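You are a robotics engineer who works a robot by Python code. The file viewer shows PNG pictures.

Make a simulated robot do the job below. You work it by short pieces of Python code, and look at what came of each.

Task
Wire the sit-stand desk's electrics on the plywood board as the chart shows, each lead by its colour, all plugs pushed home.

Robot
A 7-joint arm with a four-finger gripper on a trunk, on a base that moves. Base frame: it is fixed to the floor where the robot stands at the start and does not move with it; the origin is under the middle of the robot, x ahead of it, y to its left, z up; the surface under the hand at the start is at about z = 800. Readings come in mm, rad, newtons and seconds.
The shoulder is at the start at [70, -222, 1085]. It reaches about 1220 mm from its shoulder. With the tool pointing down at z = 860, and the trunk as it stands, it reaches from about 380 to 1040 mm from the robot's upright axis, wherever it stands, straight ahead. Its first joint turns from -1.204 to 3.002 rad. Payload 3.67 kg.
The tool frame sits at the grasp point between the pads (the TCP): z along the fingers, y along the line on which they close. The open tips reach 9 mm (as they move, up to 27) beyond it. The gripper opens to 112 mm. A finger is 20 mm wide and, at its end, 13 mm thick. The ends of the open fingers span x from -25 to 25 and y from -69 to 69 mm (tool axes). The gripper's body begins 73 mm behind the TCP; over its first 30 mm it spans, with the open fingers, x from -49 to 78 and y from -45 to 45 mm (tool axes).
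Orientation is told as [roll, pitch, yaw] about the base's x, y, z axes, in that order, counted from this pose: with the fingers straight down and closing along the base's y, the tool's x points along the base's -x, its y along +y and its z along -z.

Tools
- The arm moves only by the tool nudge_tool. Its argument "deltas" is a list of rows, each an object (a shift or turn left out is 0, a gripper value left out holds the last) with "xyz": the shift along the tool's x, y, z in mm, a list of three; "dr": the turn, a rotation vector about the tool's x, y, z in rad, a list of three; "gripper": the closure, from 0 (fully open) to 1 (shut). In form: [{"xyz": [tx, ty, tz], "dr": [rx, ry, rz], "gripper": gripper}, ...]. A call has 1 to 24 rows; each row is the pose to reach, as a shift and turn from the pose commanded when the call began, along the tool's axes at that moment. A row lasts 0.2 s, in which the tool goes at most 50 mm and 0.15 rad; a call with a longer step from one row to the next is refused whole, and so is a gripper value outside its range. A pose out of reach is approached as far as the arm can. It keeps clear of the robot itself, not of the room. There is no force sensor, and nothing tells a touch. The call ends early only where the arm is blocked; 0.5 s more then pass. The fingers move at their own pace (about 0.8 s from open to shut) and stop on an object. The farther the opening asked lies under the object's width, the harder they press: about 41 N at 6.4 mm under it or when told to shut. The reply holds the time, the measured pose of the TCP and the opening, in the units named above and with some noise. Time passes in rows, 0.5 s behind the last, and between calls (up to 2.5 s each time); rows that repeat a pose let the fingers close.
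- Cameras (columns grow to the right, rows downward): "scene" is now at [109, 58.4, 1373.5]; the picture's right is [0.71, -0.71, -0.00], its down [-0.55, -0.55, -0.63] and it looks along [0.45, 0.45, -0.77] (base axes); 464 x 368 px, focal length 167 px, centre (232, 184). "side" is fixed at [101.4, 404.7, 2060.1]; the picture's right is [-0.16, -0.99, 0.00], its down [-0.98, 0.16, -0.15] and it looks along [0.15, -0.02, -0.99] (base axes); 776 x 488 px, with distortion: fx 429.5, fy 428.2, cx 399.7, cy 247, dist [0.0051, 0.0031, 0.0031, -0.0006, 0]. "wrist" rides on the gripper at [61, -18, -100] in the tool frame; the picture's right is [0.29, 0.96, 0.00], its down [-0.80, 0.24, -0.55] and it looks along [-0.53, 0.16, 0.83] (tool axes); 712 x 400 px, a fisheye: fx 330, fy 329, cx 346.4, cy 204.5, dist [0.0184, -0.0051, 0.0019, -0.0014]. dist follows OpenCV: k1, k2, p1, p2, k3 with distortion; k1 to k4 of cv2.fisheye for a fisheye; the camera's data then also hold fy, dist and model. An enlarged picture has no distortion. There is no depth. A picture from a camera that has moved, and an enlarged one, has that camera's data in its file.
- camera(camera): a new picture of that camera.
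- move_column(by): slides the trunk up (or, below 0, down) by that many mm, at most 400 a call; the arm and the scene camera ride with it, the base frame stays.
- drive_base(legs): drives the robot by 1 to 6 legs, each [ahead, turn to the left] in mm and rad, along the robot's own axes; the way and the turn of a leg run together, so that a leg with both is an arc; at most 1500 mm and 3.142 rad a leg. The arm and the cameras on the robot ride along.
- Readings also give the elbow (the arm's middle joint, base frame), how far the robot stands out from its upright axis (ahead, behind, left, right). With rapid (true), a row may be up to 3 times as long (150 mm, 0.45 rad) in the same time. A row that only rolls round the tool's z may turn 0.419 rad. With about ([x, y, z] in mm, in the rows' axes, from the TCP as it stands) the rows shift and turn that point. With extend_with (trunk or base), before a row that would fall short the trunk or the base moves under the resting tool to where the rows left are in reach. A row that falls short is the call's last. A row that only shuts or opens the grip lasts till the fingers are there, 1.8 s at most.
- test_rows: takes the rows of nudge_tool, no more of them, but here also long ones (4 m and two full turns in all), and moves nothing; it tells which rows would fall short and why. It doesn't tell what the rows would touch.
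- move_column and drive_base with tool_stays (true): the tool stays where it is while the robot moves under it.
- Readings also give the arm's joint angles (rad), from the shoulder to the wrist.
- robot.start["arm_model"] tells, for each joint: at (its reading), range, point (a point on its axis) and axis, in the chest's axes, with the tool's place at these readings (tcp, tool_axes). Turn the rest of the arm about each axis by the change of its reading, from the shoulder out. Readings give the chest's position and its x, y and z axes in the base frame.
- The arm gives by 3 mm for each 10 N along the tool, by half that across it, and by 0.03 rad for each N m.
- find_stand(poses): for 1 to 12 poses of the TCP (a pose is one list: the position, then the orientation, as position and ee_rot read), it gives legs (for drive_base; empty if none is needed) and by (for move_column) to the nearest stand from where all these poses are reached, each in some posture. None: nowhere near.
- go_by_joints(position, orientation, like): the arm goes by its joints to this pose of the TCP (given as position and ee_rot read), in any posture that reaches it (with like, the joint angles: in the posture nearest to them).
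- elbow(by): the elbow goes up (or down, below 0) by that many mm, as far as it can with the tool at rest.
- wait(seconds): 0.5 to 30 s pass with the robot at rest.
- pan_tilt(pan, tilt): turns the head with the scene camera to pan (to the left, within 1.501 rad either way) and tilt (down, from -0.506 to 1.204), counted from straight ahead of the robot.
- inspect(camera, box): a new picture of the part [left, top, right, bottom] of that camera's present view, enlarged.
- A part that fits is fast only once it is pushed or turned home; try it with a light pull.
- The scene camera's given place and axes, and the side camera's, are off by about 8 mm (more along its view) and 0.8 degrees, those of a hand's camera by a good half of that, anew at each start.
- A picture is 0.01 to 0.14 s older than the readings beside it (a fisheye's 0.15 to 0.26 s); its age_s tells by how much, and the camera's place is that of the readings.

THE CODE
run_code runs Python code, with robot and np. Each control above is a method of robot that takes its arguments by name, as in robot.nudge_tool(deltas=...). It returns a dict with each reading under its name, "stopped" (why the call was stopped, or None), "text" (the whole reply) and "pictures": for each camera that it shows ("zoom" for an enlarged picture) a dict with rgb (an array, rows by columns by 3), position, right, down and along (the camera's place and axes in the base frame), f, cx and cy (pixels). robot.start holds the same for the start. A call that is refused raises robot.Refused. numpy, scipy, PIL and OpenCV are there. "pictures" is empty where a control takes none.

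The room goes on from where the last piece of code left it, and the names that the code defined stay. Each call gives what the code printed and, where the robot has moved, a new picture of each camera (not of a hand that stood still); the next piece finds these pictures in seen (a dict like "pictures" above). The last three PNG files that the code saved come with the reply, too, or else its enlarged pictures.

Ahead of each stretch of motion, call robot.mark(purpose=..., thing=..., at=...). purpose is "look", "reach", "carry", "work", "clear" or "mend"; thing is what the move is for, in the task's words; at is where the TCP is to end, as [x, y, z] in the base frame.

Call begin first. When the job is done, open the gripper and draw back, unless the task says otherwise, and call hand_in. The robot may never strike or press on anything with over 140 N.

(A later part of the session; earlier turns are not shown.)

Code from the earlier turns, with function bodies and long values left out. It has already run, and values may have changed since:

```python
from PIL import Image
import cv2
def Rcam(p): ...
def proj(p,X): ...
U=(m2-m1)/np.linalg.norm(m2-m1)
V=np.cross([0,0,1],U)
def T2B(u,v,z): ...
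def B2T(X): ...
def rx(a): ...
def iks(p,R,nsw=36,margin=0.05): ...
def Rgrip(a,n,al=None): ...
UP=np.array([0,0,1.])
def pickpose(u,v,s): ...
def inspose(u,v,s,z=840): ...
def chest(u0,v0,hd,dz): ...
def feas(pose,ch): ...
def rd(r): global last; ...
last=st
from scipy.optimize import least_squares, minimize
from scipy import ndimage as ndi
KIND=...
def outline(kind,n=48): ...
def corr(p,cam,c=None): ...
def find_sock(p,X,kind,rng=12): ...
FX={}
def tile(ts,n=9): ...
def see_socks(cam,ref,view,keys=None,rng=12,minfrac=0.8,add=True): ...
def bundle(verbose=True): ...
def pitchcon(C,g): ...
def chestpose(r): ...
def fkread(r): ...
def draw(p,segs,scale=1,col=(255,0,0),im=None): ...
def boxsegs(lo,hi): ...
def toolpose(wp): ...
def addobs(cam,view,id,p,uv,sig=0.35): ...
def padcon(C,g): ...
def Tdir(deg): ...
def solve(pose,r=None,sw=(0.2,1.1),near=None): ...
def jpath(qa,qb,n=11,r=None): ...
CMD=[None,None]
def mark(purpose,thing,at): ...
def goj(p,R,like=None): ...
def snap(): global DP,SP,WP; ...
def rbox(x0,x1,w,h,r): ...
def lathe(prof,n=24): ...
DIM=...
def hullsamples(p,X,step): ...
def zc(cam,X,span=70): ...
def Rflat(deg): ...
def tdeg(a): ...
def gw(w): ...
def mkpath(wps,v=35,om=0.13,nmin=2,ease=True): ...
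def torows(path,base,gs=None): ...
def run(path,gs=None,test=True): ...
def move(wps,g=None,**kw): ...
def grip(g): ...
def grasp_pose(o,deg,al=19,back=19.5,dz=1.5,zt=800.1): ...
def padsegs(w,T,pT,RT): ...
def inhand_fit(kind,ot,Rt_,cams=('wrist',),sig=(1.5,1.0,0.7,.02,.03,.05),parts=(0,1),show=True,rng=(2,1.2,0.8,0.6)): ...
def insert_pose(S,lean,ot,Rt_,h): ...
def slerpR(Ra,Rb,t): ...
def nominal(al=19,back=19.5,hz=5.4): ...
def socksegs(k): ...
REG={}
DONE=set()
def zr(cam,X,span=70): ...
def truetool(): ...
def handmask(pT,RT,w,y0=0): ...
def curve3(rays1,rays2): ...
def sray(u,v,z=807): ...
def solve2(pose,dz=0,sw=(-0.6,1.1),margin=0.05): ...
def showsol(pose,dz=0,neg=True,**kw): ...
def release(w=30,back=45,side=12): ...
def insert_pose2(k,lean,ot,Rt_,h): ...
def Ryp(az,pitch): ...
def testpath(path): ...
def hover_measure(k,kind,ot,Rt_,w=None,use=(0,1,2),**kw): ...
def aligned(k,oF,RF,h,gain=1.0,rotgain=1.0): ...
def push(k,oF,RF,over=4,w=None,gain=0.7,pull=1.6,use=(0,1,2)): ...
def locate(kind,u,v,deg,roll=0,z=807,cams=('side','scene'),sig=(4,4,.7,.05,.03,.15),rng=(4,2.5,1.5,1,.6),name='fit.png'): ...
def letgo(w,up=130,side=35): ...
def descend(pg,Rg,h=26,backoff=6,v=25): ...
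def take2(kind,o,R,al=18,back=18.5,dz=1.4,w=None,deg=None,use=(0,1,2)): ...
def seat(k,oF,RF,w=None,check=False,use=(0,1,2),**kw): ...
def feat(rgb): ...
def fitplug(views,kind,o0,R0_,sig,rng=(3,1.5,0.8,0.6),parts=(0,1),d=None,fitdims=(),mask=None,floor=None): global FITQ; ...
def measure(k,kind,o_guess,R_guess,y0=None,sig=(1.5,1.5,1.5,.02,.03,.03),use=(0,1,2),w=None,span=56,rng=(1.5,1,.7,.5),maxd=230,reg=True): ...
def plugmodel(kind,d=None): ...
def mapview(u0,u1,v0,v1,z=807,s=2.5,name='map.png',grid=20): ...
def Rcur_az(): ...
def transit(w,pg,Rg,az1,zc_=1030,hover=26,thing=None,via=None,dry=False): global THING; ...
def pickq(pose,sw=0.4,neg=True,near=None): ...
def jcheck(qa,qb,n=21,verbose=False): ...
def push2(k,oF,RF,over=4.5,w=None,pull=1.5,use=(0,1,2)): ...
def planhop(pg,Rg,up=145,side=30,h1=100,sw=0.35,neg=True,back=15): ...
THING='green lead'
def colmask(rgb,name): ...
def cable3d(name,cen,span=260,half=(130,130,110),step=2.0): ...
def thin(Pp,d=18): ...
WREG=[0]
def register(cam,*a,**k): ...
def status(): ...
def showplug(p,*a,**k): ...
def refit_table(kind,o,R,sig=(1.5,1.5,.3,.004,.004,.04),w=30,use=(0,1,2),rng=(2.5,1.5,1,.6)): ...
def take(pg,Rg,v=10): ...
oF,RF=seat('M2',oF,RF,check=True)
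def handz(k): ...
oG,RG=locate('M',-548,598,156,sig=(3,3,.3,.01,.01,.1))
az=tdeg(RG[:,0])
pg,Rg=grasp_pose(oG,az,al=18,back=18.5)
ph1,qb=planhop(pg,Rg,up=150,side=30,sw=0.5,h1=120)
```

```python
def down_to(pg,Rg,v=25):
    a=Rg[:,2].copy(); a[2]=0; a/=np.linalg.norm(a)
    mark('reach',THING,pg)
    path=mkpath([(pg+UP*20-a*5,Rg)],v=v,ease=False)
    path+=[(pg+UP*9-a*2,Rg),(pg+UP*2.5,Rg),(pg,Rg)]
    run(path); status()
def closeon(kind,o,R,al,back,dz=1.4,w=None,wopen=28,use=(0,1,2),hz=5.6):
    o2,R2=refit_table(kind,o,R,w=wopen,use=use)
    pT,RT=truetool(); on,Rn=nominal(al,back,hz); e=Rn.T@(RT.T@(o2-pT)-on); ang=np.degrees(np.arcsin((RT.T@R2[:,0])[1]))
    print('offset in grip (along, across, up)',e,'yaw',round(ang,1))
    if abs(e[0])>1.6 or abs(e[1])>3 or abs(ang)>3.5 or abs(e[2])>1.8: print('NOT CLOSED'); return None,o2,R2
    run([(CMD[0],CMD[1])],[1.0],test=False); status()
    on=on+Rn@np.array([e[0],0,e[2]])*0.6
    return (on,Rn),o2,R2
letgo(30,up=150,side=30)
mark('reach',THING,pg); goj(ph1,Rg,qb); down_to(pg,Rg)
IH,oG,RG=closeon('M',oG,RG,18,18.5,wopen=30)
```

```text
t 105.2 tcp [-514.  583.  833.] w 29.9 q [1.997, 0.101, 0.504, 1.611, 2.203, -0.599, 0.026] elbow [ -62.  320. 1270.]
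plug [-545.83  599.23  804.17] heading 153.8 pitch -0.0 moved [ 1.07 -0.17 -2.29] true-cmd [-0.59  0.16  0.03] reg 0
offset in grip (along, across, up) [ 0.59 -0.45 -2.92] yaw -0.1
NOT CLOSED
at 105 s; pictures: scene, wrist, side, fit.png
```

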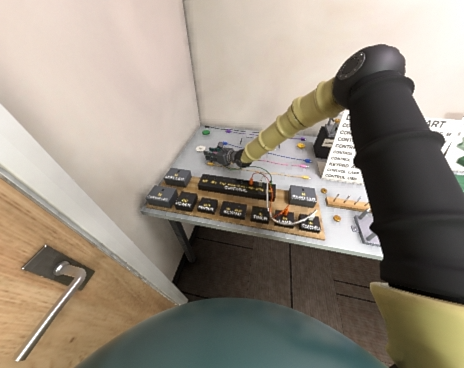

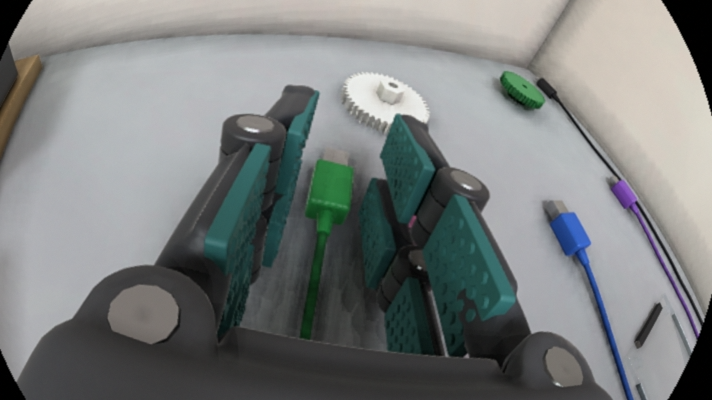

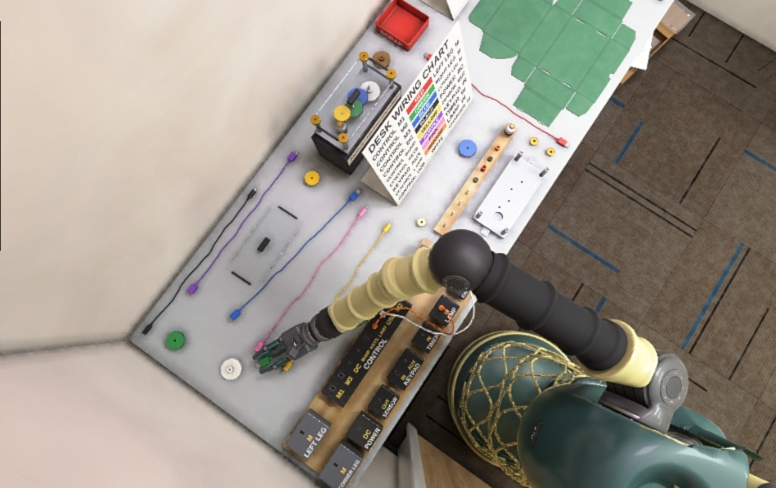

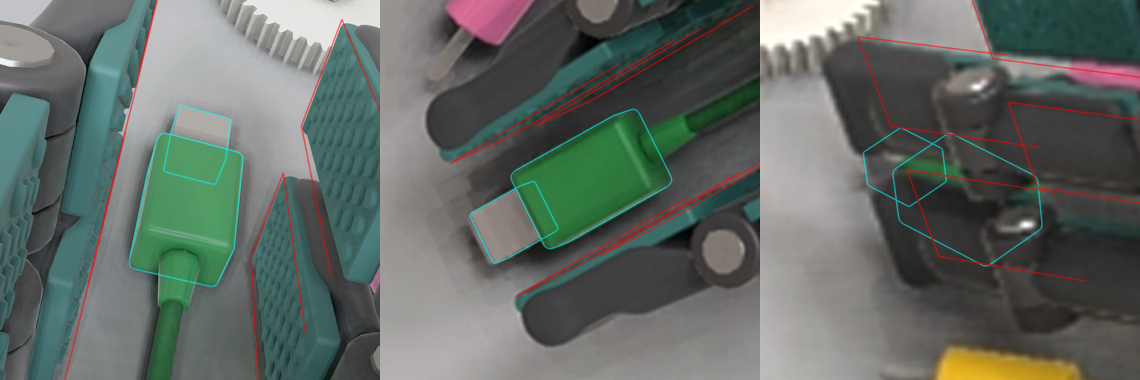

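```python
_rt=refit_table
def refit_table(kind,o,R,sig=(1.5,1.5,.02,.002,.002,.04),z=807,**kw):
    o=o.copy(); o[2]=z; return _rt(kind,o,R,sig=sig,**kw)
IH,oG,RG=closeon('M',oG,Rflat(tdeg(RG[:,0])),18,18.5,wopen=30,use=(0,1))
assert IH is not None and 16<last['gripper_width']<20
ot,Rt_=IH
ph,Rh=insert_pose2('RL',180,ot,Rt_,11.5+6)
p0,R0c=CMD[0].copy(),CMD[1].copy()
wps=[(p0+UP*45,R0c),(T2B(-420,570,965),Ryp(160,45)),(T2B(-230,530,1010),Ryp(170,78)),(T2B(-110,465,985),Ryp(178,100)),(ph+UP*28+V*12,Ryp(180,107)),(ph,Rh)]
path=mkpath(wps,v=32,om=0.12); t=testpath(path); print(len(path),t)
mark('carry',THING,ph-UP*17)
run(path)
oF,RF=hover_measure('RL','M',ot,Rt_)
```

```text
plug [-544.68  598.44  807.  ] heading 153.6 pitch 0.0 moved [-1.38  0.2  -0.  ] true-cmd [-0.59  0.16  0.03] reg 0
offset in grip (along, across, up) [-0.8  -0.25 -0.1 ] yaw 0.2
t 106.0 tcp [-514.  583.  832.] w 18.1 q [1.997, 0.101, 0.504, 1.613, 2.204, -0.599, 0.024] elbow [ -62.  320. 1270.]
22 every row is in reach
t 111.0 tcp [-86. 394. 908.] w 18.1 q [2.609, -0.243, -0.073, 2.07, -0.105, -0.609, 1.88] elbow [-182.  101. 1502.]
face [-0.24 -0.86 17.49] tip [-0.2  -0.63  6.  ] lean deg(u,v) [0.17 1.17] yaw 179.5 in tool [-14.1   -0.58  41.49] true-cmd [-0.05 -0.4  -0.4 ]
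at 111 s; pictures: scene, wrist, side, fit.png
```

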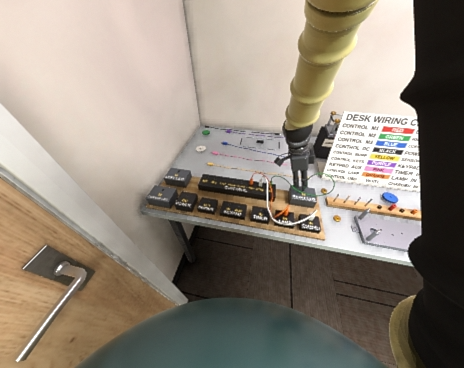

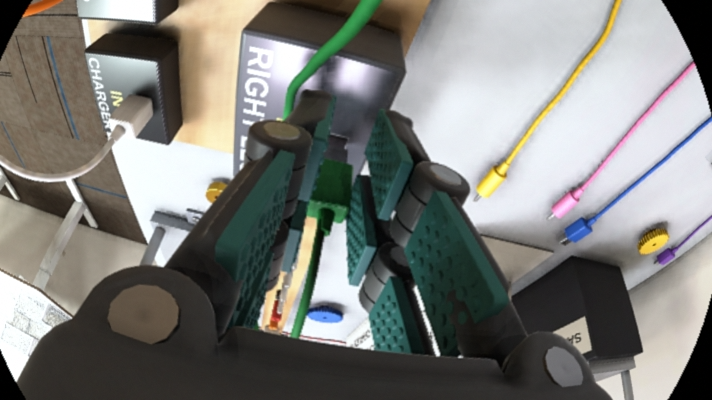

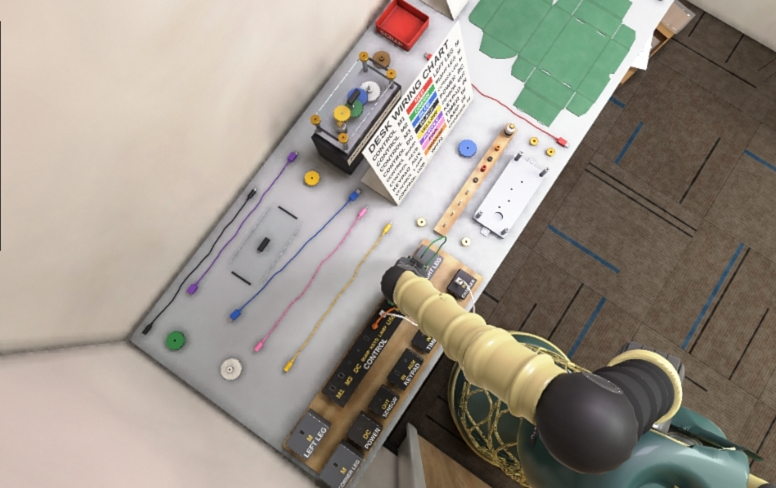

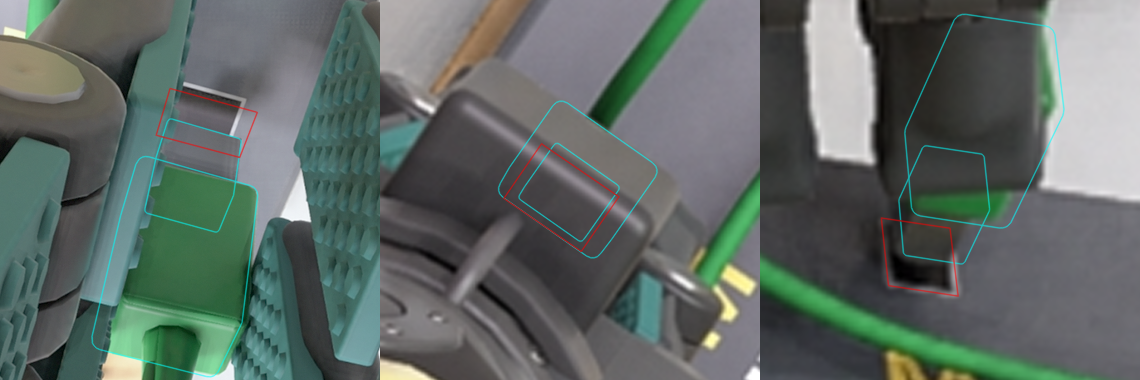

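```python
def reg_target(k,kind,ot,Rt_,w=None,rng=3.0):
    pT,RT=truetool(); p=zr('wrist',FX[k],50); pts,N=outline(KIND[k],64)
    X=FX[k]+pts[:,:1]*U+pts[:,1:]*V
    g=ndi.gaussian_filter(np.log(p['rgb'].astype(float).min(2)+14),1.0); m=handmask(pT,RT,w or DIM[kind]['w'],0)
    hulls=[cv2.convexHull(proj(p,M@(RT@Rt_).T+pT+RT@ot).astype(np.float32)) for M in plugmodel(kind)]
    def score(d,ret=False):
        Y=X+d[0]*U+d[1]*V; q=proj(p,Y); N3=N[:,:1]*U+N[:,1:]*V
        sm=lambda Q:ndi.map_coordinates(g,proj(p,Q).T[::-1],order=1,mode='nearest')
        r=np.clip(sm(Y)-np.maximum(sm(Y+0.9*N3),sm(Y-0.9*N3)),-0.03,0.35)
        return r if ret else r.sum()
    gg=np.stack(np.meshgrid(np.arange(-rng,rng+.01,.25),np.arange(-rng,rng+.01,.25)),-1).reshape(-1,2)
    v=np.array([score(d) for d in gg]); d0=gg[v.argmax()]; vis=score(d0,True)>0.08
    f=lambda d:-ndi.map_coordinates(g,proj(p,X[vis]+d[0]*U+d[1]*V).T[::-1],order=1).mean()
    if vis.sum()<10: print('target outline not seen'); return False
    d=minimize(f,d0,method='Nelder-Mead',options=dict(initial_simplex=d0+np.array([[0,0],[.15,0],[0,.15]]),xatol=.01,fatol=1e-4)).x
    if np.linalg.norm(d-d0)>0.5: d=d0
    A=N[vis].T@N[vis]; d=np.linalg.solve(A+0.5*np.eye(2),A@d)
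    sh=-(d[0]*U+d[1]*V); r=FX[k]-p['position']; r/=np.linalg.norm(r)
    if WREG[0]<2: sh=sh-r*(sh@r)
    REG['wrist']=REG['wrist']+np.r_[Rcam(WP).T@sh,0,0,0]; print('target outline: points',int(vis.sum()),'offset',d,'sockets',WREG[0]); return True
def hover_measure(k,kind,ot,Rt_,w=None,use=(0,1,2),new=True,**kw):
    if new: status()
    for c in('wrist','scene','side'): register(c,FX[k],maxd=260,minfrac=0.8)
    reg_target(k,kind,ot,Rt_,w); pT,RT=truetool()
    return measure(k,kind,pT+RT@ot,RT@Rt_,w=w,use=use,rng=(2.5,1.5,1,.7,.5),reg=False,sig=(1,1.5,1,.01,.015,.02),**kw)
oF,RF=hover_measure('RL','M',ot,Rt_,use=(0,2),new=False)
p=zr('scene',T2B(-80,380,890),330); Image.fromarray(cv2.resize(p['rgb'],None,fx=1.6,fy=1.6)).save('ov.png')
```

```text
target outline: points 26 offset [-1.54 -2.41] sockets 0
face [-1.18  1.15 20.56] tip [-1.2   1.37  9.06] lean deg(u,v) [-0.14  1.07] yaw 180.1 in tool [-13.17  -0.85  38.94] true-cmd [0.69 1.89 0.53]
at 111 s; pictures: fit.png, ov.png
```

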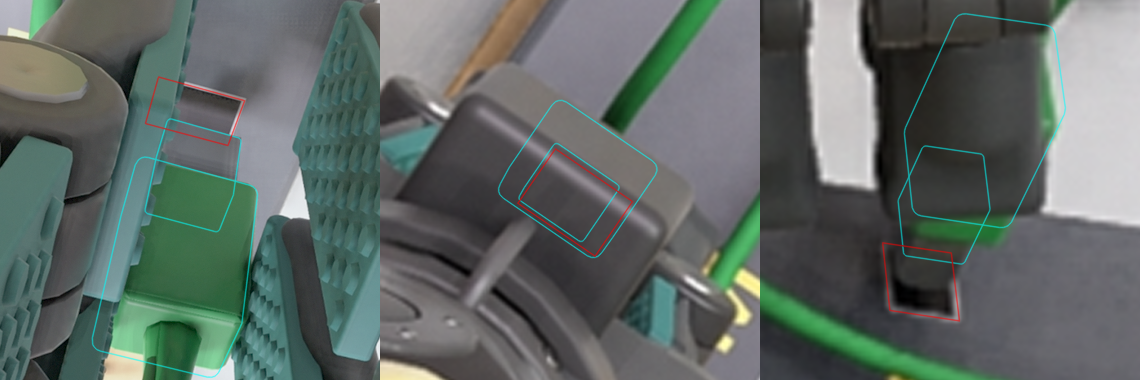

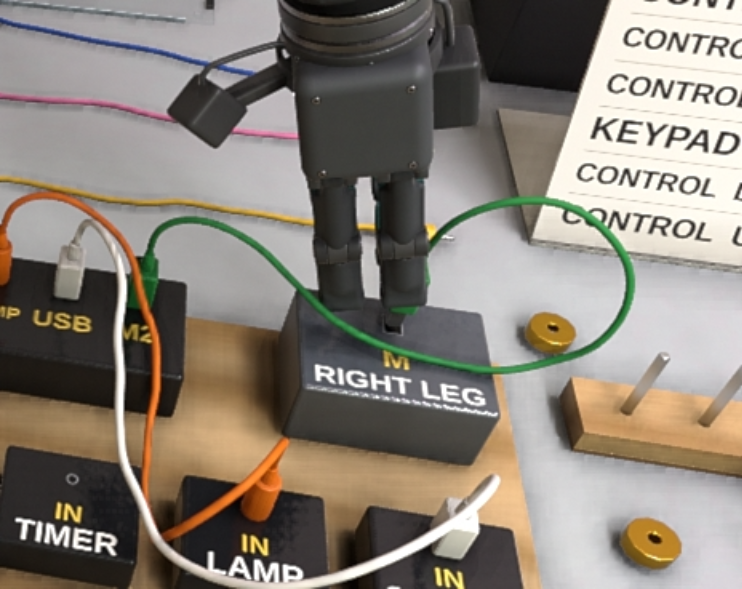

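```python
def plugmodel(kind,d=None):
    d=d or DIM[kind]; L=d.get('L',26)
    if kind in 'MU': return rbox(-L,0,d['w'],d['h'],2.0),rbox(-1,d['tl'],d['tw'],d['th'],0.6)
    r=d['w']/2; rt=d['tw']/2
    return lathe([(-L,r-.4),(-L+.4,r),(-.4,r),(0,r-.4)]),lathe([(0,rt)]+[(d['tl']-rt+rt*np.sin(a),rt*np.cos(a)) for a in np.linspace(0,1.45,6)])
pT,RT=truetool(); print('nominal',B2T(pT+RT@ot-FX['RL']))
oF,RF=measure('RL','M',pT+RT@ot,RT@Rt_,use=(0,2),rng=(1.5,1,.7,.5),reg=False,sig=(.05,1,.5,.005,.005,.01))
vs=[zr(c,oF,70) for c in('wrist','scene')]
Image.fromarray(np.hstack([showplug(p,'M',oF,RF,span=44,cen=oF-UP*3,extra=socksegs('RL'),size=560) for p in vs])).save('fit.png')
```

```text
nominal [ 0.69  2.02 18.03]
face [ 0.94  1.66 18.03] tip [0.94 1.72 6.53] lean deg(u,v) [0.01 0.29] yaw 180.1 in tool [-14.4   -0.36  42.  ] true-cmd [0.69 1.89 0.53]
at 111 s; pictures: fit.png
```

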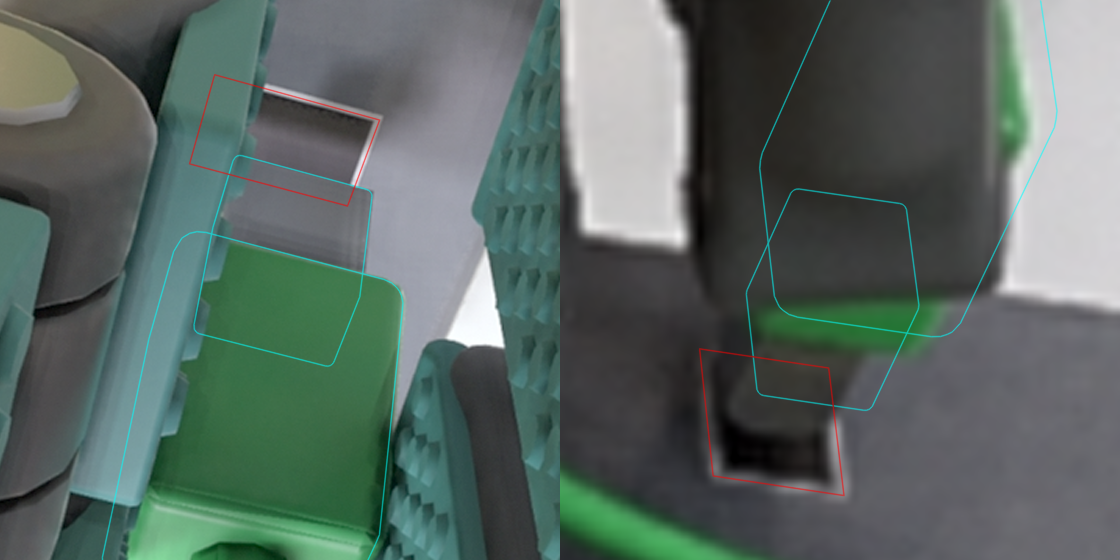

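```python
rd(robot.wait(seconds=0.5))
def hover_measure(k,kind,ot,Rt_,w=None,use=(0,1,2),new=True,sig=(.25,1.2,.8,.008,.01,.015),**kw):
    if new: status()
    for c in('wrist','scene','side'): register(c,FX[k],maxd=260,minfrac=0.8)
    reg_target(k,kind,ot,Rt_,w); pT,RT=truetool(); print('nominal',B2T(pT+RT@ot-FX[k]))
    return measure(k,kind,pT+RT@ot,RT@Rt_,w=w,use=use,rng=(2,1.5,1,.7,.5),reg=False,sig=sig,**kw)
oF,RF=hover_measure('RL','M',ot,Rt_,use=(0,2),sig=(.1,1,.5,.005,.005,.01))
vs=[zr(c,oF,70) for c in('wrist','scene')]
Image.fromarray(np.hstack([showplug(p,'M',oF,RF,span=44,cen=oF-UP*3,extra=socksegs('RL'),size=480) for p in vs])).save('fit.png')
```

```text
t 111.5 tcp [-85. 394. 909.] w 18.1 q [2.609, -0.241, -0.073, 2.07, -0.105, -0.609, 1.88] elbow [-182.  101. 1502.]
target outline: points 23 offset [ 1.32 -0.83] sockets 0
nominal [-0.6   0.64 16.57]
face [-0.47  0.26 16.61] tip [-0.49  0.33  5.11] lean deg(u,v) [-0.08  0.33] yaw 180.1 in tool [-14.3   -0.38  41.92] true-cmd [-0.55  0.53 -0.89]
at 112 s; pictures: scene, wrist, side, fit.png
```

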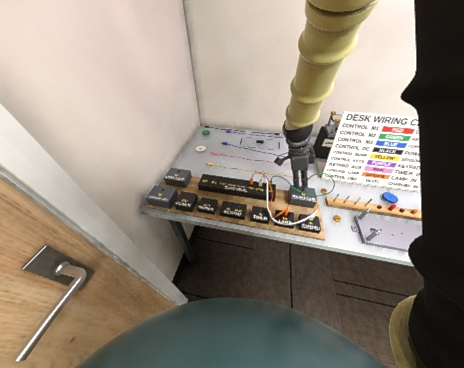

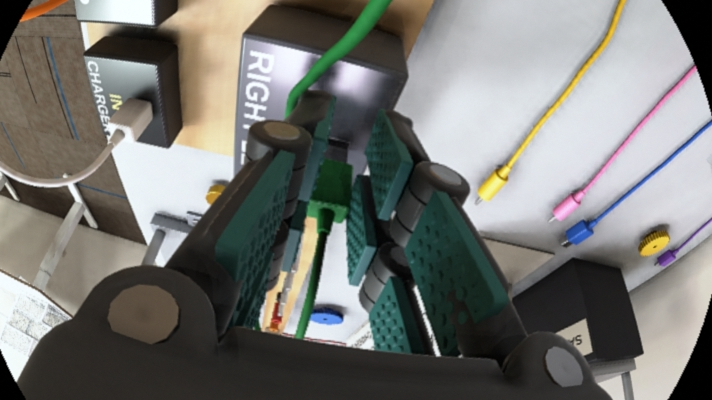

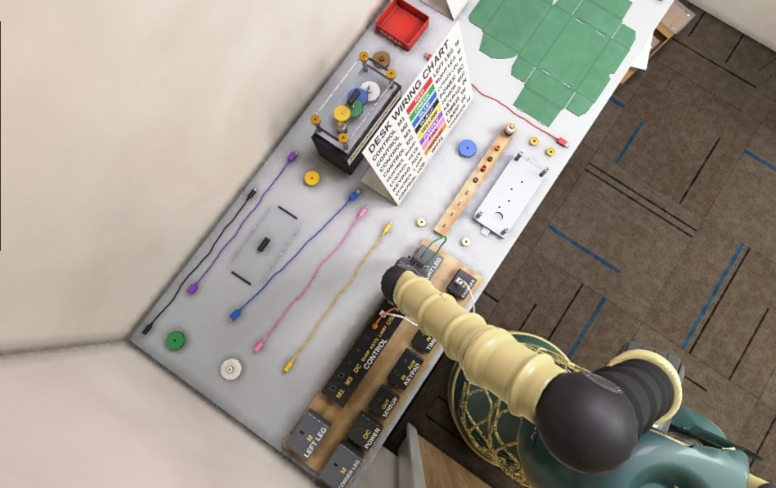

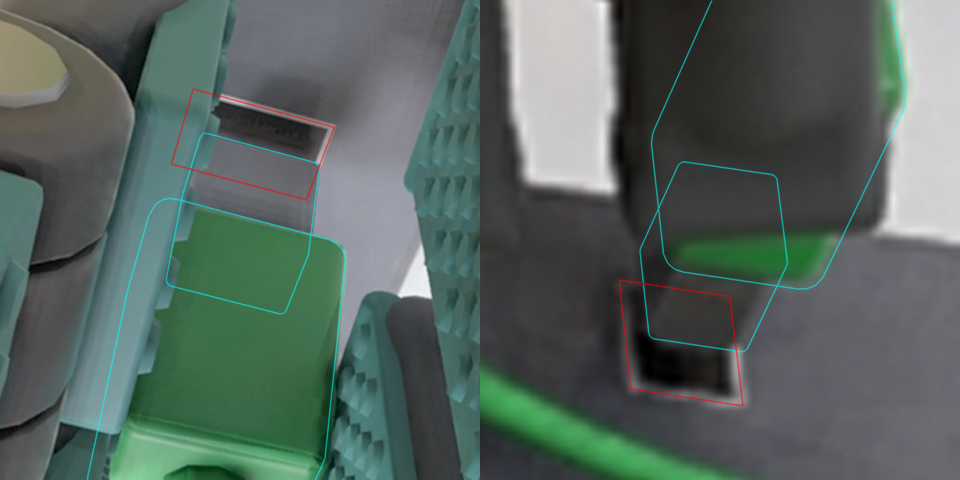

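```python
def settle(): rd(robot.wait(seconds=0.5))
def push3(k,oF,RF,over=None,w=None,pull=1.8,use=(0,1,2)):
    kind=KIND[k]; tl_=DIM[kind]['tl']; over=over or (7 if kind=='M' else 5.5)
    pT,RT=truetool(); otm=RT.T@(oF-pT); Rtm=RT.T@RF; e0=(pT-CMD[0])[2]
    ht=(oF+RF[:,0]*tl_-FX[k])[2]; h1=min(2.0,ht)
    pn,Rn,oP,RP=aligned(k,oF,RF,h1,gain=0.85,rotgain=0.7); h=h1+tl_
    mark('work',THING,pn-UP*h)
    n=int(np.ceil((h+over)/4)); path=[(pn,Rn)]*(2 if np.linalg.norm((pn-CMD[0])[:2])>1.0 else 1)+[(pn-UP*(h+over)*t,Rn) for t in np.arange(1,n+1)/n]
    def look(tag):
        snap()
        for c in('wrist','scene','side'): register(c,FX[k],maxd=260,minfrac=0.8)
        pT,RT=truetool(); lag=(pT-CMD[0])[2]-e0; gz=(pT+RT@otm-FX[k])[2]
        print(tag,'hand held back by',round(lag,1),'face by hand',round(gz,1),'sockets',WREG[0],'w',last['gripper_width'],'t',last['time_s'])
        u_=[i for i in use if i>0 or WREG[0]>=2]
        o,R=measure(k,kind,FX[k]+UP*max(0.2,gz),RP,sig=(1,.3,.3,.01,.01,.01),rng=(2,1.5,1,.6),w=w,use=u_,reg=False)
        return o,R,lag,gz
    run(path+[path[-1]],test=False)
    oS,RS,lag,gz=look(f'pushed {over}:')
    if min(oS[2]-FX[k][2],gz)<1.0 and gz<2 and pull:
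        up=over+pull-0.3
        mark('work',THING,CMD[0]+UP*up); run([(CMD[0]+UP*up/2,Rn),(CMD[0]+UP*up,Rn),(CMD[0]+UP*up,Rn)],test=False)
        oS,RS,lag,gz=look('pulled:')
    else: print('NOT SEATED')
    return oS,RS
oS,RS=push3('RL',oF+UP*0.3,RF,use=(0,2))
```

```text
pushed 7: hand held back by 5.4 face by hand -1.3 sockets 0 w 18.1 t 113.2
face [-0.12 -0.   -0.38] tip [ -0.1    0.02 -11.88] lean deg(u,v) [0.07 0.1 ] yaw 180.1 in tool [-13.64   0.27  40.38] true-cmd [ 0.11 -0.03  4.47]
pulled: hand held back by -1.1 face by hand 0.4 sockets 0 w 18.1 t 114.0
face [-0.    0.    0.39] tip [ -0.     0.02 -11.11] lean deg(u,v) [-0.02  0.1 ] yaw 180.1 in tool [-13.21   0.53  41.25] true-cmd [ 0.78 -0.16 -1.99]
at 114 s; pictures: scene, wrist, side, fit.png
```

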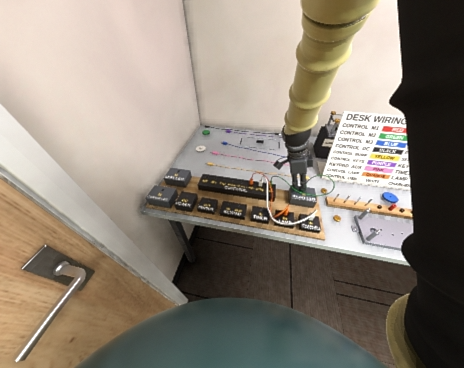

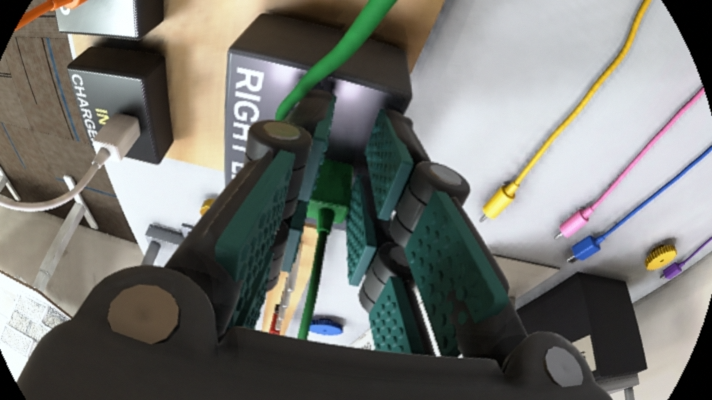

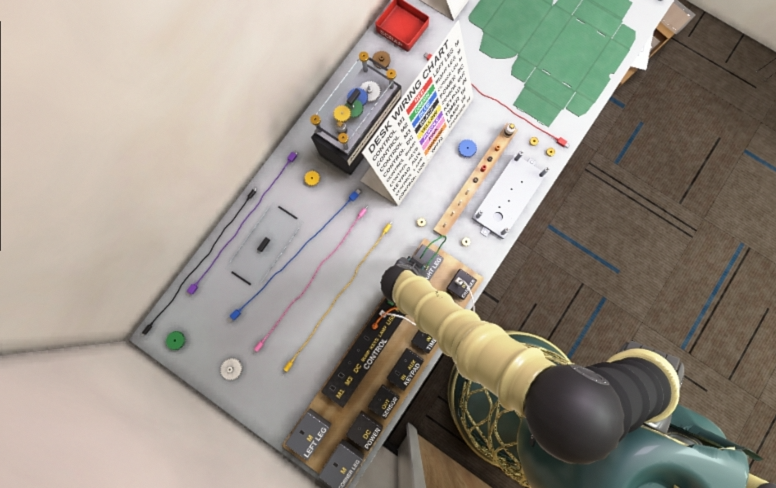

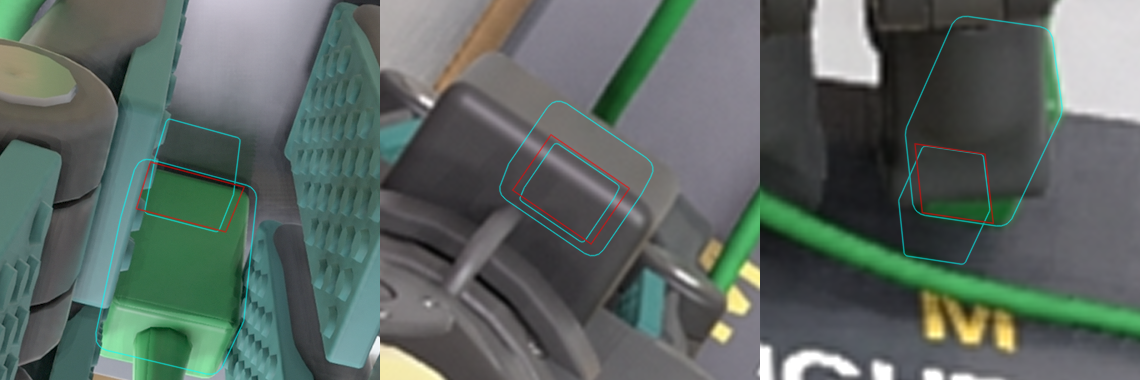

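```python
DONE.add('RL')
def locate(kind,u,v,deg,roll=0,z=807,cams=('side','scene'),sig=(4,4,.02,.003,.003,.15),rng=(5,3,2,1.5,1,.6),name='fit.png',free=False):
    o0=T2B(u,v,z); R0_=Rflat(deg)@rx(np.radians(roll))
    sig=list(sig)
    if roll: sig[1],sig[2],sig[4],sig[5]=sig[2],sig[1],sig[5],sig[4]
    if free: sig=[4,4,4,.2,.1,.1]
    for c in('side','scene'): register(c,o0,maxd=420)
    vs=[zr(c,o0-R0_[:,0]*8,70) for c in('side','scene')]
    o,R,dd,x=fitplug([p for p,c in zip(vs,('side','scene')) if c in cams],kind,o0,R0_,sig,rng=rng)
    print('plug',B2T(o),'heading',round(tdeg(R[:,0]),1),'pitch',round(float(np.degrees(np.arcsin(R[2,0]))),1),'roll',round(float(np.degrees(np.arctan2(R[2,1],R[2,2]))),1))
    Image.fromarray(np.hstack([showplug(p,kind,o,R,size=300) for p in vs])).save(name)
    return o,R
oK,RK=locate('J',-13,617,0,cams=('side',))
pg,Rg=grasp_pose(oK,tdeg(RK[:,0]),al=18,back=18.5)
ph1,qb=planhop(pg,Rg,up=130,side=20,sw=0.2,h1=110)
```

```text
plug [-12.53 616.07 807.  ] heading -1.0 pitch 0.0 roll 0.0
[ 2.78 -0.18  0.    2.01 -0.18 -0.85  1.92] [ 2.11 -0.03  0.22  1.34 -1.24 -1.68 -0.69]
t tcp(3) zmin umin umax vmax wrist(3) elbow(3)
0.0 [-105  393 1025  991 -205  -73  439 -174  394 1235 -141   31 1550]
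0.2 [-100  432 1006  963 -184  -54  494 -204  449 1201 -138   94 1520]
0.4 [ -92  477  989  948 -180  -47  535 -230  499 1161 -133  153 1481]
0.6 [ -83  525  973  926 -175  -38  583 -252  544 1115 -127  205 1434]
0.8 [ -73  574  958  913 -180  -31  634 -267  585 1066 -120  251 1381]
1.0 [ -63  617  944  911 -174  -30  663 -274  621 1012 -112  289 1322]
at 114 s; pictures: fit.png
```

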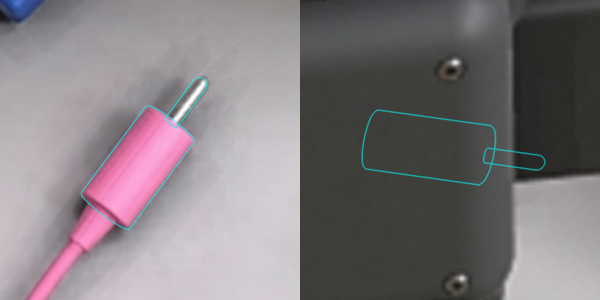

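```python
letgo(28,up=130,side=20)
THING='pink lead'; mark('reach',THING,pg); goj(ph1,Rg,qb); down_to(pg,Rg); settle(); snap()
IH,oK,RK=closeon('J',oK,RK,18,18.5,wopen=28,use=(0,1))
assert IH is not None and 12<last['gripper_width']<16
ot,Rt_=IH
ph,Rh=insert_pose2('KA',0,ot,Rt_,13+5)
p0,R0c=CMD[0].copy(),CMD[1].copy()
wps=[(p0+UP*45,R0c),(T2B(-115,520,975),Ryp(0,55)),(T2B(-225,400,1025),Ryp(0,92)),(ph+UP*75+V*15,Ryp(0,106)),(ph,Rh)]
path=mkpath(wps,v=32,om=0.12); t=testpath(path); print(len(path),t)
mark('carry',THING,ph-UP*18)
run(path); settle()
oF,RF=hover_measure('KA','J',ot,Rt_)
```

```text
t 122.1 tcp [-50. 618. 833.] w 28.4 q [1.965, -0.044, 0.162, 1.293, -1.236, -1.597, -0.602] elbow [-123.  320. 1251.]
plug [-12.49 615.18 807.  ] heading -2.2 pitch -0.0 moved [ 0.06 -0.89  0.  ] true-cmd [-0.58  0.43 -0.41] reg 0
offset in grip (along, across, up) [ 0.6  -1.38  0.14] yaw 1.1
t 123.1 tcp [-49. 618. 834.] w 14.1 q [1.965, -0.044, 0.162, 1.293, -1.236, -1.597, -0.602] elbow [-123.  320. 1251.]
22 every row is in reach
t 128.5 tcp [-278.  269.  893.] w 14.1 q [2.466, 0.426, 0.595, 2.3, -1.009, -0.454, -0.227] elbow [ 123.  190. 1440.]
target outline: points 38 offset [ 0.02 -0.12] sockets 6
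nominal [-0.79 -0.11 18.43]
face [-1.17 -0.46 18.35] tip [-1.1  -0.56  5.35] lean deg(u,v) [ 0.34 -0.48] yaw 0.1 in tool [-14.11   0.35  42.88] true-cmd [-0.94  0.1   0.54]
at 128 s; pictures: scene, wrist, side, fit.png
```

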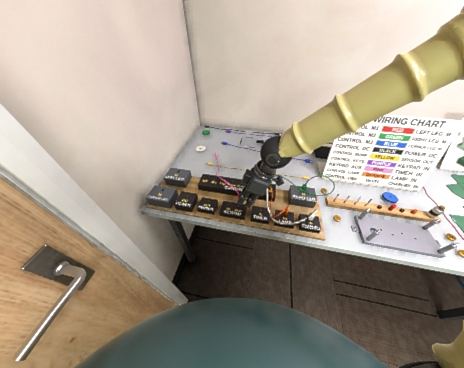

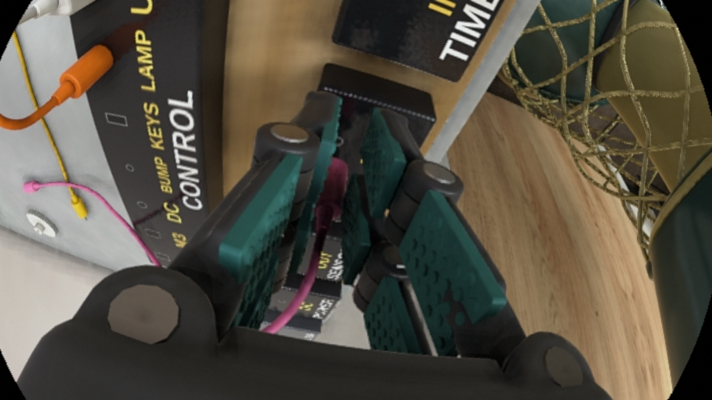

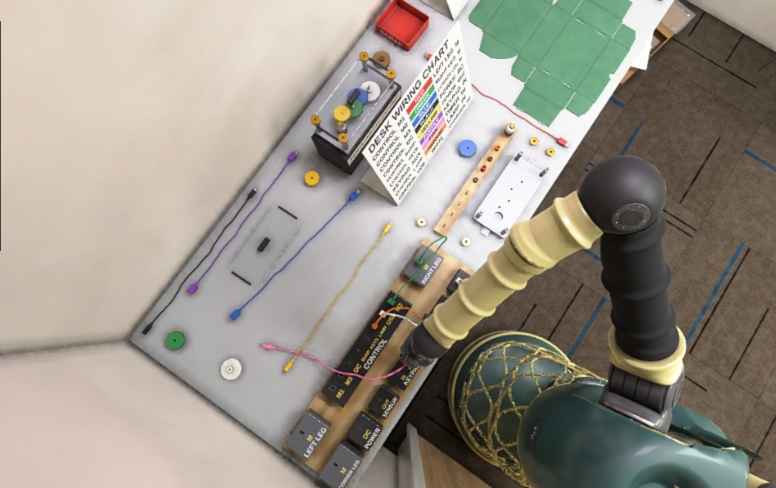

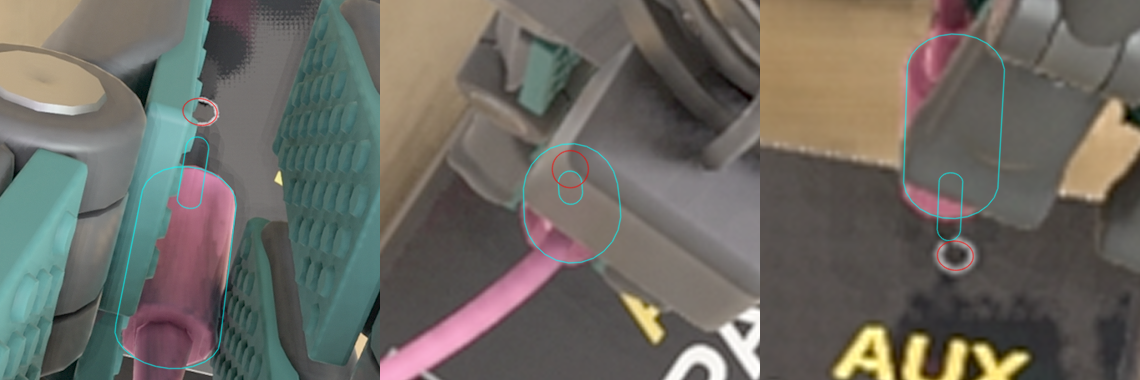

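```python
oS,RS=push3('KA',oF,RF)
mapview(-620,-280,380,680,s=2.2)
```

```text
pushed 5.5: hand held back by 4.1 face by hand -1.1 sockets 5 w 14.1 t 130.3
face [-0.05  0.12 -0.55] tip [ -0.04   0.06 -13.55] lean deg(u,v) [ 0.07 -0.26] yaw 0.1 in tool [-14.08   0.98  42.33] true-cmd [-0.5   0.88  4.62]
pulled: hand held back by -1.2 face by hand 0.3 sockets 5 w 14.1 t 131.0
face [-0.34  0.01 -0.48] tip [ -0.29  -0.03 -13.48] lean deg(u,v) [ 0.22 -0.21] yaw 0.1 in tool [-14.2    0.35  43.71] true-cmd [-0.71  0.24 -0.7 ]
at 131 s; pictures: scene, wrist, side, fit.png, map.png
```

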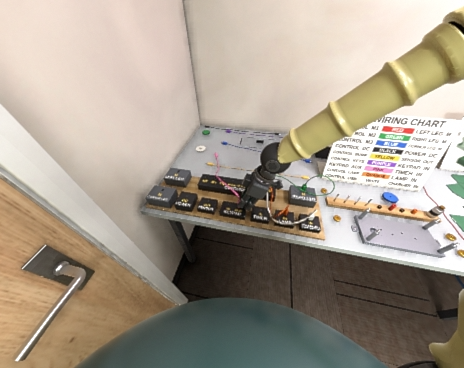

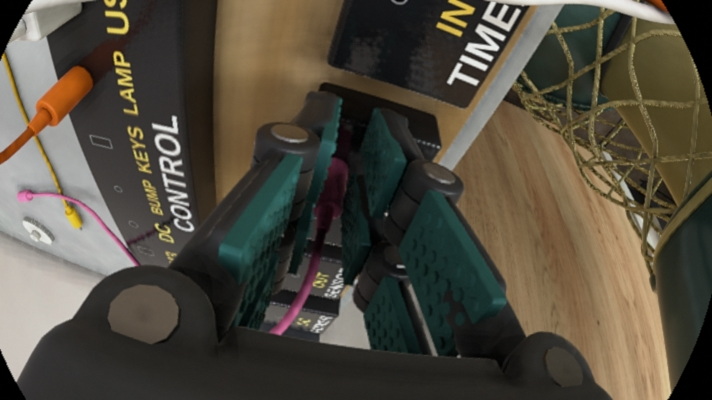

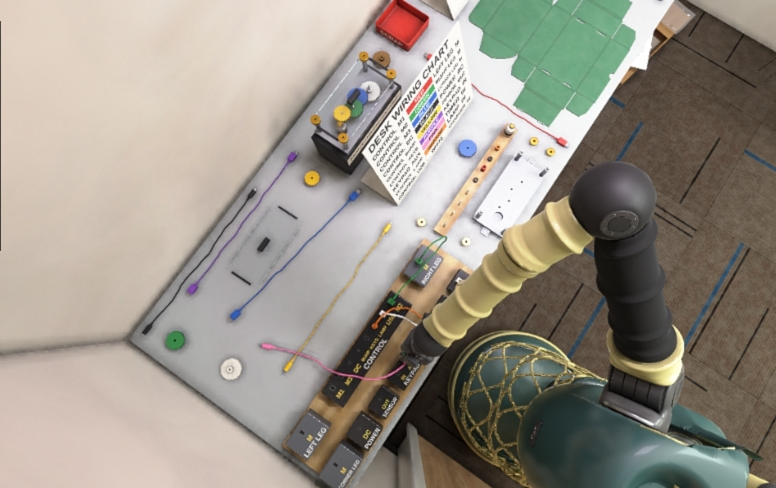

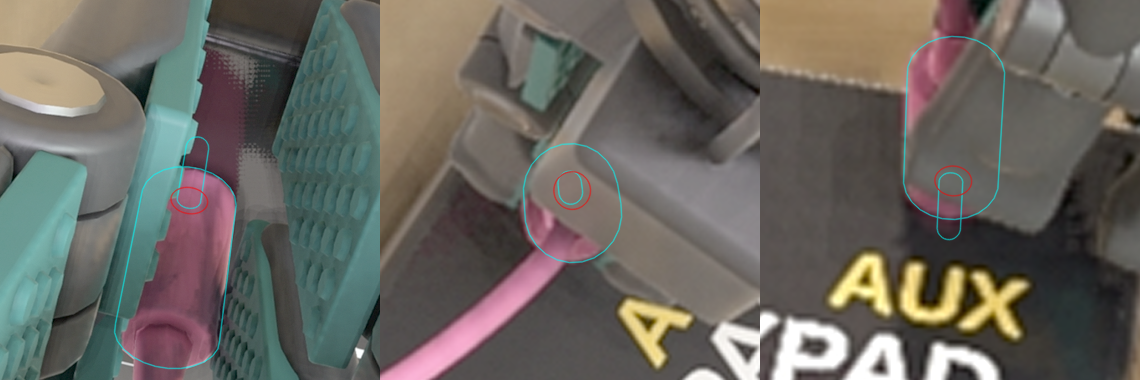

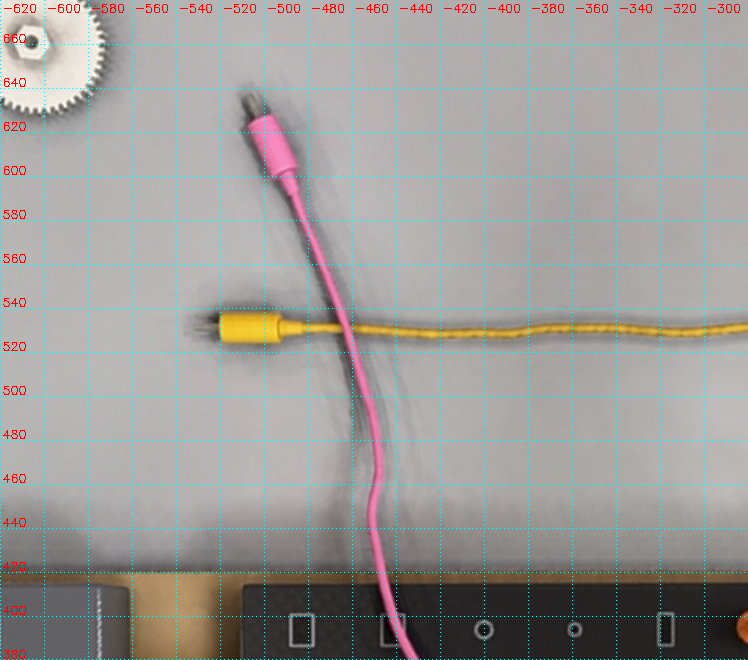

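```python
DONE.add('KA')
oK,RK=locate('J',-502,625,115)
pg,Rg=grasp_pose(oK,tdeg(RK[:,0]),al=21,back=17.5)
showsol((pg,Rg),neg=None,sw=(-0.2,1.5))
print(thin(cable3d('white',T2B(-200,280,890),span=200,half=(50,70,50),step=1.5),15))
```

```text
plug [-501.48  624.74  807.  ] heading 114.7 pitch -0.0 roll 0.0
    0.17 [ 2.15 -0.23  0.35  1.71  0.24  0.81  2.86] [-219.  247. 1330.]
    0.35 [ 2.1  -0.12  0.46  1.71  0.25  0.85  2.68] [-167.  278. 1314.]
    0.52 [ 2.03 -0.01  0.58  1.71  0.26  0.88  2.5 ] [-118.  304. 1289.]
    0.7 [1.96 0.1  0.7  1.71 0.25 0.92 2.34] [ -71.  325. 1255.]
    0.87 [1.87 0.19 0.83 1.71 0.24 0.95 2.17] [ -29.  341. 1212.]
    1.05 [1.77 0.27 0.98 1.71 0.23 0.98 2.01] [   7.  351. 1164.]
    1.22 [1.65 0.33 1.13 1.71 0.2  1.01 1.85] [  36.  354. 1109.]
    1.4 [1.53 0.37 1.29 1.71 0.18 1.04 1.69] [  57.  351. 1052.]
[[-206.  305.  896.]]
at 131 s; pictures: fit.png
```

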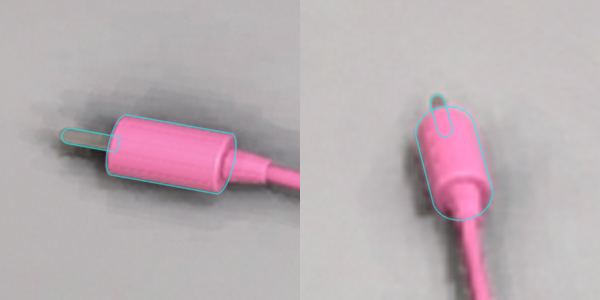

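```python
ph1,qb=planhop(pg,Rg,up=140,side=20,sw=0.7,h1=120,neg=False,back=5)
ot,Rt_=nominal(21,17.5,5.6); showsol(insert_pose2('TI',180,ot,Rt_,18),neg=None,sw=(-0.2,0.8))
```

```text
[ 2.57  0.63  0.76  2.28 -0.89 -0.77 -0.3 ] [2.13 0.15 0.76 1.78 0.42 0.85 2.22]
t tcp(3) zmin umin umax vmax wrist(3) elbow(3)
0.0 [-256  270 1015  982 -289 -156  315 -187  269 1226  226  138 1436]
0.2 [-353  306 1019  974 -400 -247  364 -224  309 1199  175  176 1432]
0.4 [-432  370 1023  980 -474 -345  406 -264  343 1165  123  212 1419]
0.6 [-483  451 1017  971 -525 -376  497 -307  371 1126   69  244 1399]
0.8 [-499  531  994  950 -545 -403  575 -352  391 1081   14  271 1370]
1.0 [-485  590  954  921 -527 -410  634 -399  402 1034  -40  292 1335]
    0.0 [ 2.65 -0.22  0.4   2.17 -0.46 -0.72  2.58] [-186.   76. 1514.]
    0.0 [ 2.65 -0.22  0.4   2.17  2.68  0.72 -0.56] [-186.   76. 1514.]
    0.17 [ 2.59 -0.09  0.48  2.17 -0.67 -0.8   2.78] [-126.  119. 1508.]
    0.17 [ 2.59 -0.09  0.48  2.17  2.47  0.8  -0.36] [-126.  119. 1508.]
    0.35 [ 2.52  0.04  0.57  2.17 -0.84 -0.91  2.93] [ -68.  161. 1488.]
    0.35 [ 2.52  0.04  0.57  2.17  2.3   0.91 -0.21] [ -68.  161. 1488.]
    0.52 [ 2.43  0.16  0.67  2.17  2.16  1.04 -0.09] [ -15.  200. 1457.]
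    0.7 [ 2.33  0.27  0.78  2.17  2.05  1.18 -0.  ] [  34.  236. 1415.]
at 131 s; pictures: none, as the robot has not moved
```

```python
letgo(28,up=140,side=20)
mark('reach',THING,pg); goj(ph1,Rg,qb); down_to(pg,Rg); settle(); snap()
IH,oK,RK=closeon('J',oK,RK,21,17.5,wopen=28,use=(0,1))
assert IH is not None and 12<last['gripper_width']<16
ot,Rt_=IH
print(thin(cable3d('white',T2B(-200,280,890),span=200,half=(50,70,60),step=1.5),15))
ph,Rh=insert_pose2('TI',180,ot,Rt_,13+5)
p0,R0c=CMD[0].copy(),CMD[1].copy()
wps=[(p0+UP*50,R0c),(T2B(-420,510,985),Ryp(135,50)),(T2B(-320,385,1020),Ryp(165,88)),(ph+UP*70+V*30-U*22,Ryp(180,108)),(ph+UP*12-U*10,Rh),(ph,Rh)]
path=mkpath(wps,v=32,om=0.12); t=testpath(path); print(len(path),t)
```

```text
t 138.9 tcp [-488.  596.  834.] w 27.5 q [1.915, 0.143, 0.766, 1.714, 0.251, 0.932, 2.255] elbow [ -49.  335. 1235.]
plug [-500.92  624.25  807.  ] heading 114.5 pitch -0.0 moved [-0.68 -0.31  0.  ] true-cmd [-0.44 -0.09 -0.36] reg 0
offset in grip (along, across, up) [-0.67 -0.85  0.29] yaw 0.2
t 140.4 tcp [-488.  596.  833.] w 14.0 q [1.915, 0.145, 0.766, 1.714, 0.251, 0.932, 2.255] elbow [ -49.  335. 1235.]
[[-236.  236.  838.]
 [-225.  234.  841.]
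 [-221.  239.  831.]
 [-206.  237.  837.]
 [-208.  246.  939.]
 [-206.  244.  922.]
 [-208.  321.  907.]
 [-205.  301.  896.]
 [-203.  234.  844.]
 [-203.  245.  911.]
 [-203.  282.  887.]
 [-203.  279.  896.]
 [-200.  263.  882.]]
23 every row is in reach
at 140 s; pictures: scene, wrist, side, fit.png
```

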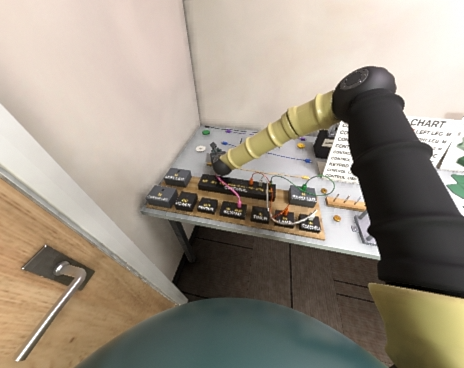

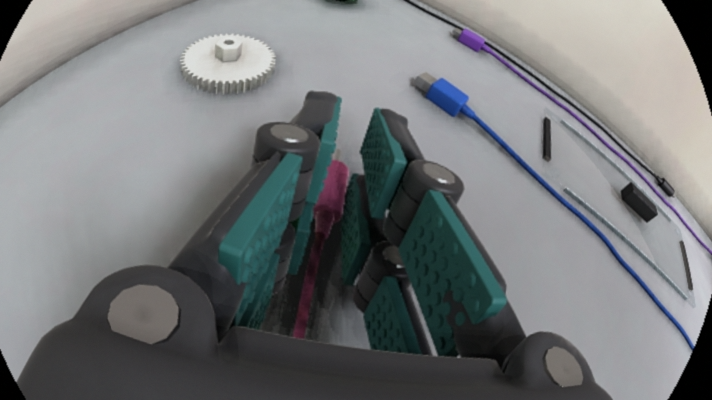

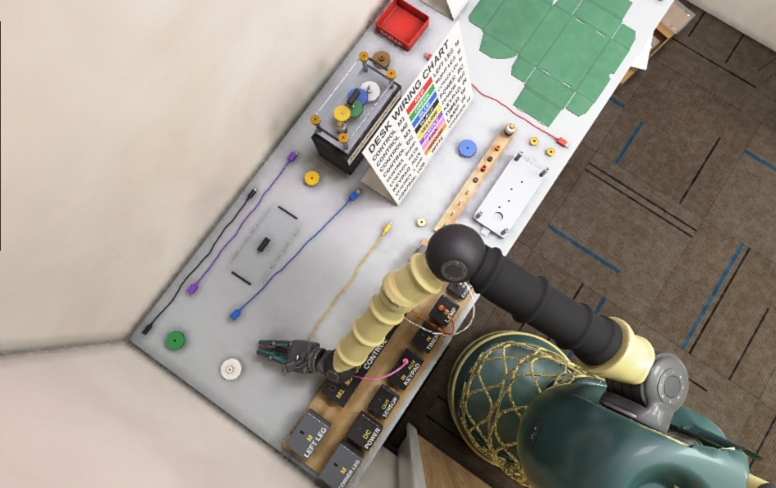

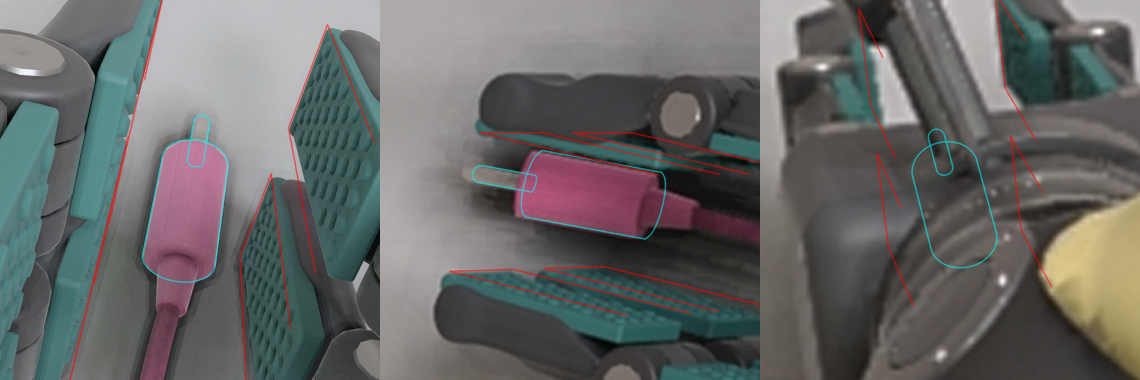

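```python
mark('carry',THING,ph-UP*18)
run(path,test=False); settle()
oF,RF=hover_measure('TI','J',ot,Rt_)
p=zr('scene',T2B(-230,270,890),300); Image.fromarray(cv2.resize(p['rgb'],None,fx=1.4,fy=1.4)).save('ov.png')
```

```text
t 146.7 tcp [-247.  269.  889.] w 14.0 q [2.307, 0.29, 0.808, 2.166, 2.028, 1.206, 0.014] elbow [  42.  241. 1406.]
target outline: points 36 offset [ 0.38 -0.4 ] sockets 2
nominal [-1.56  0.13 18.75]
face [-1.37  0.56 18.78] tip [-1.36  0.57  5.78] lean deg(u,v) [0.04 0.08] yaw 179.9 in tool [-13.66   0.43  40.44] true-cmd [-1.62  0.12  0.7 ]
at 147 s; pictures: scene, wrist, side, fit.png, ov.png
```

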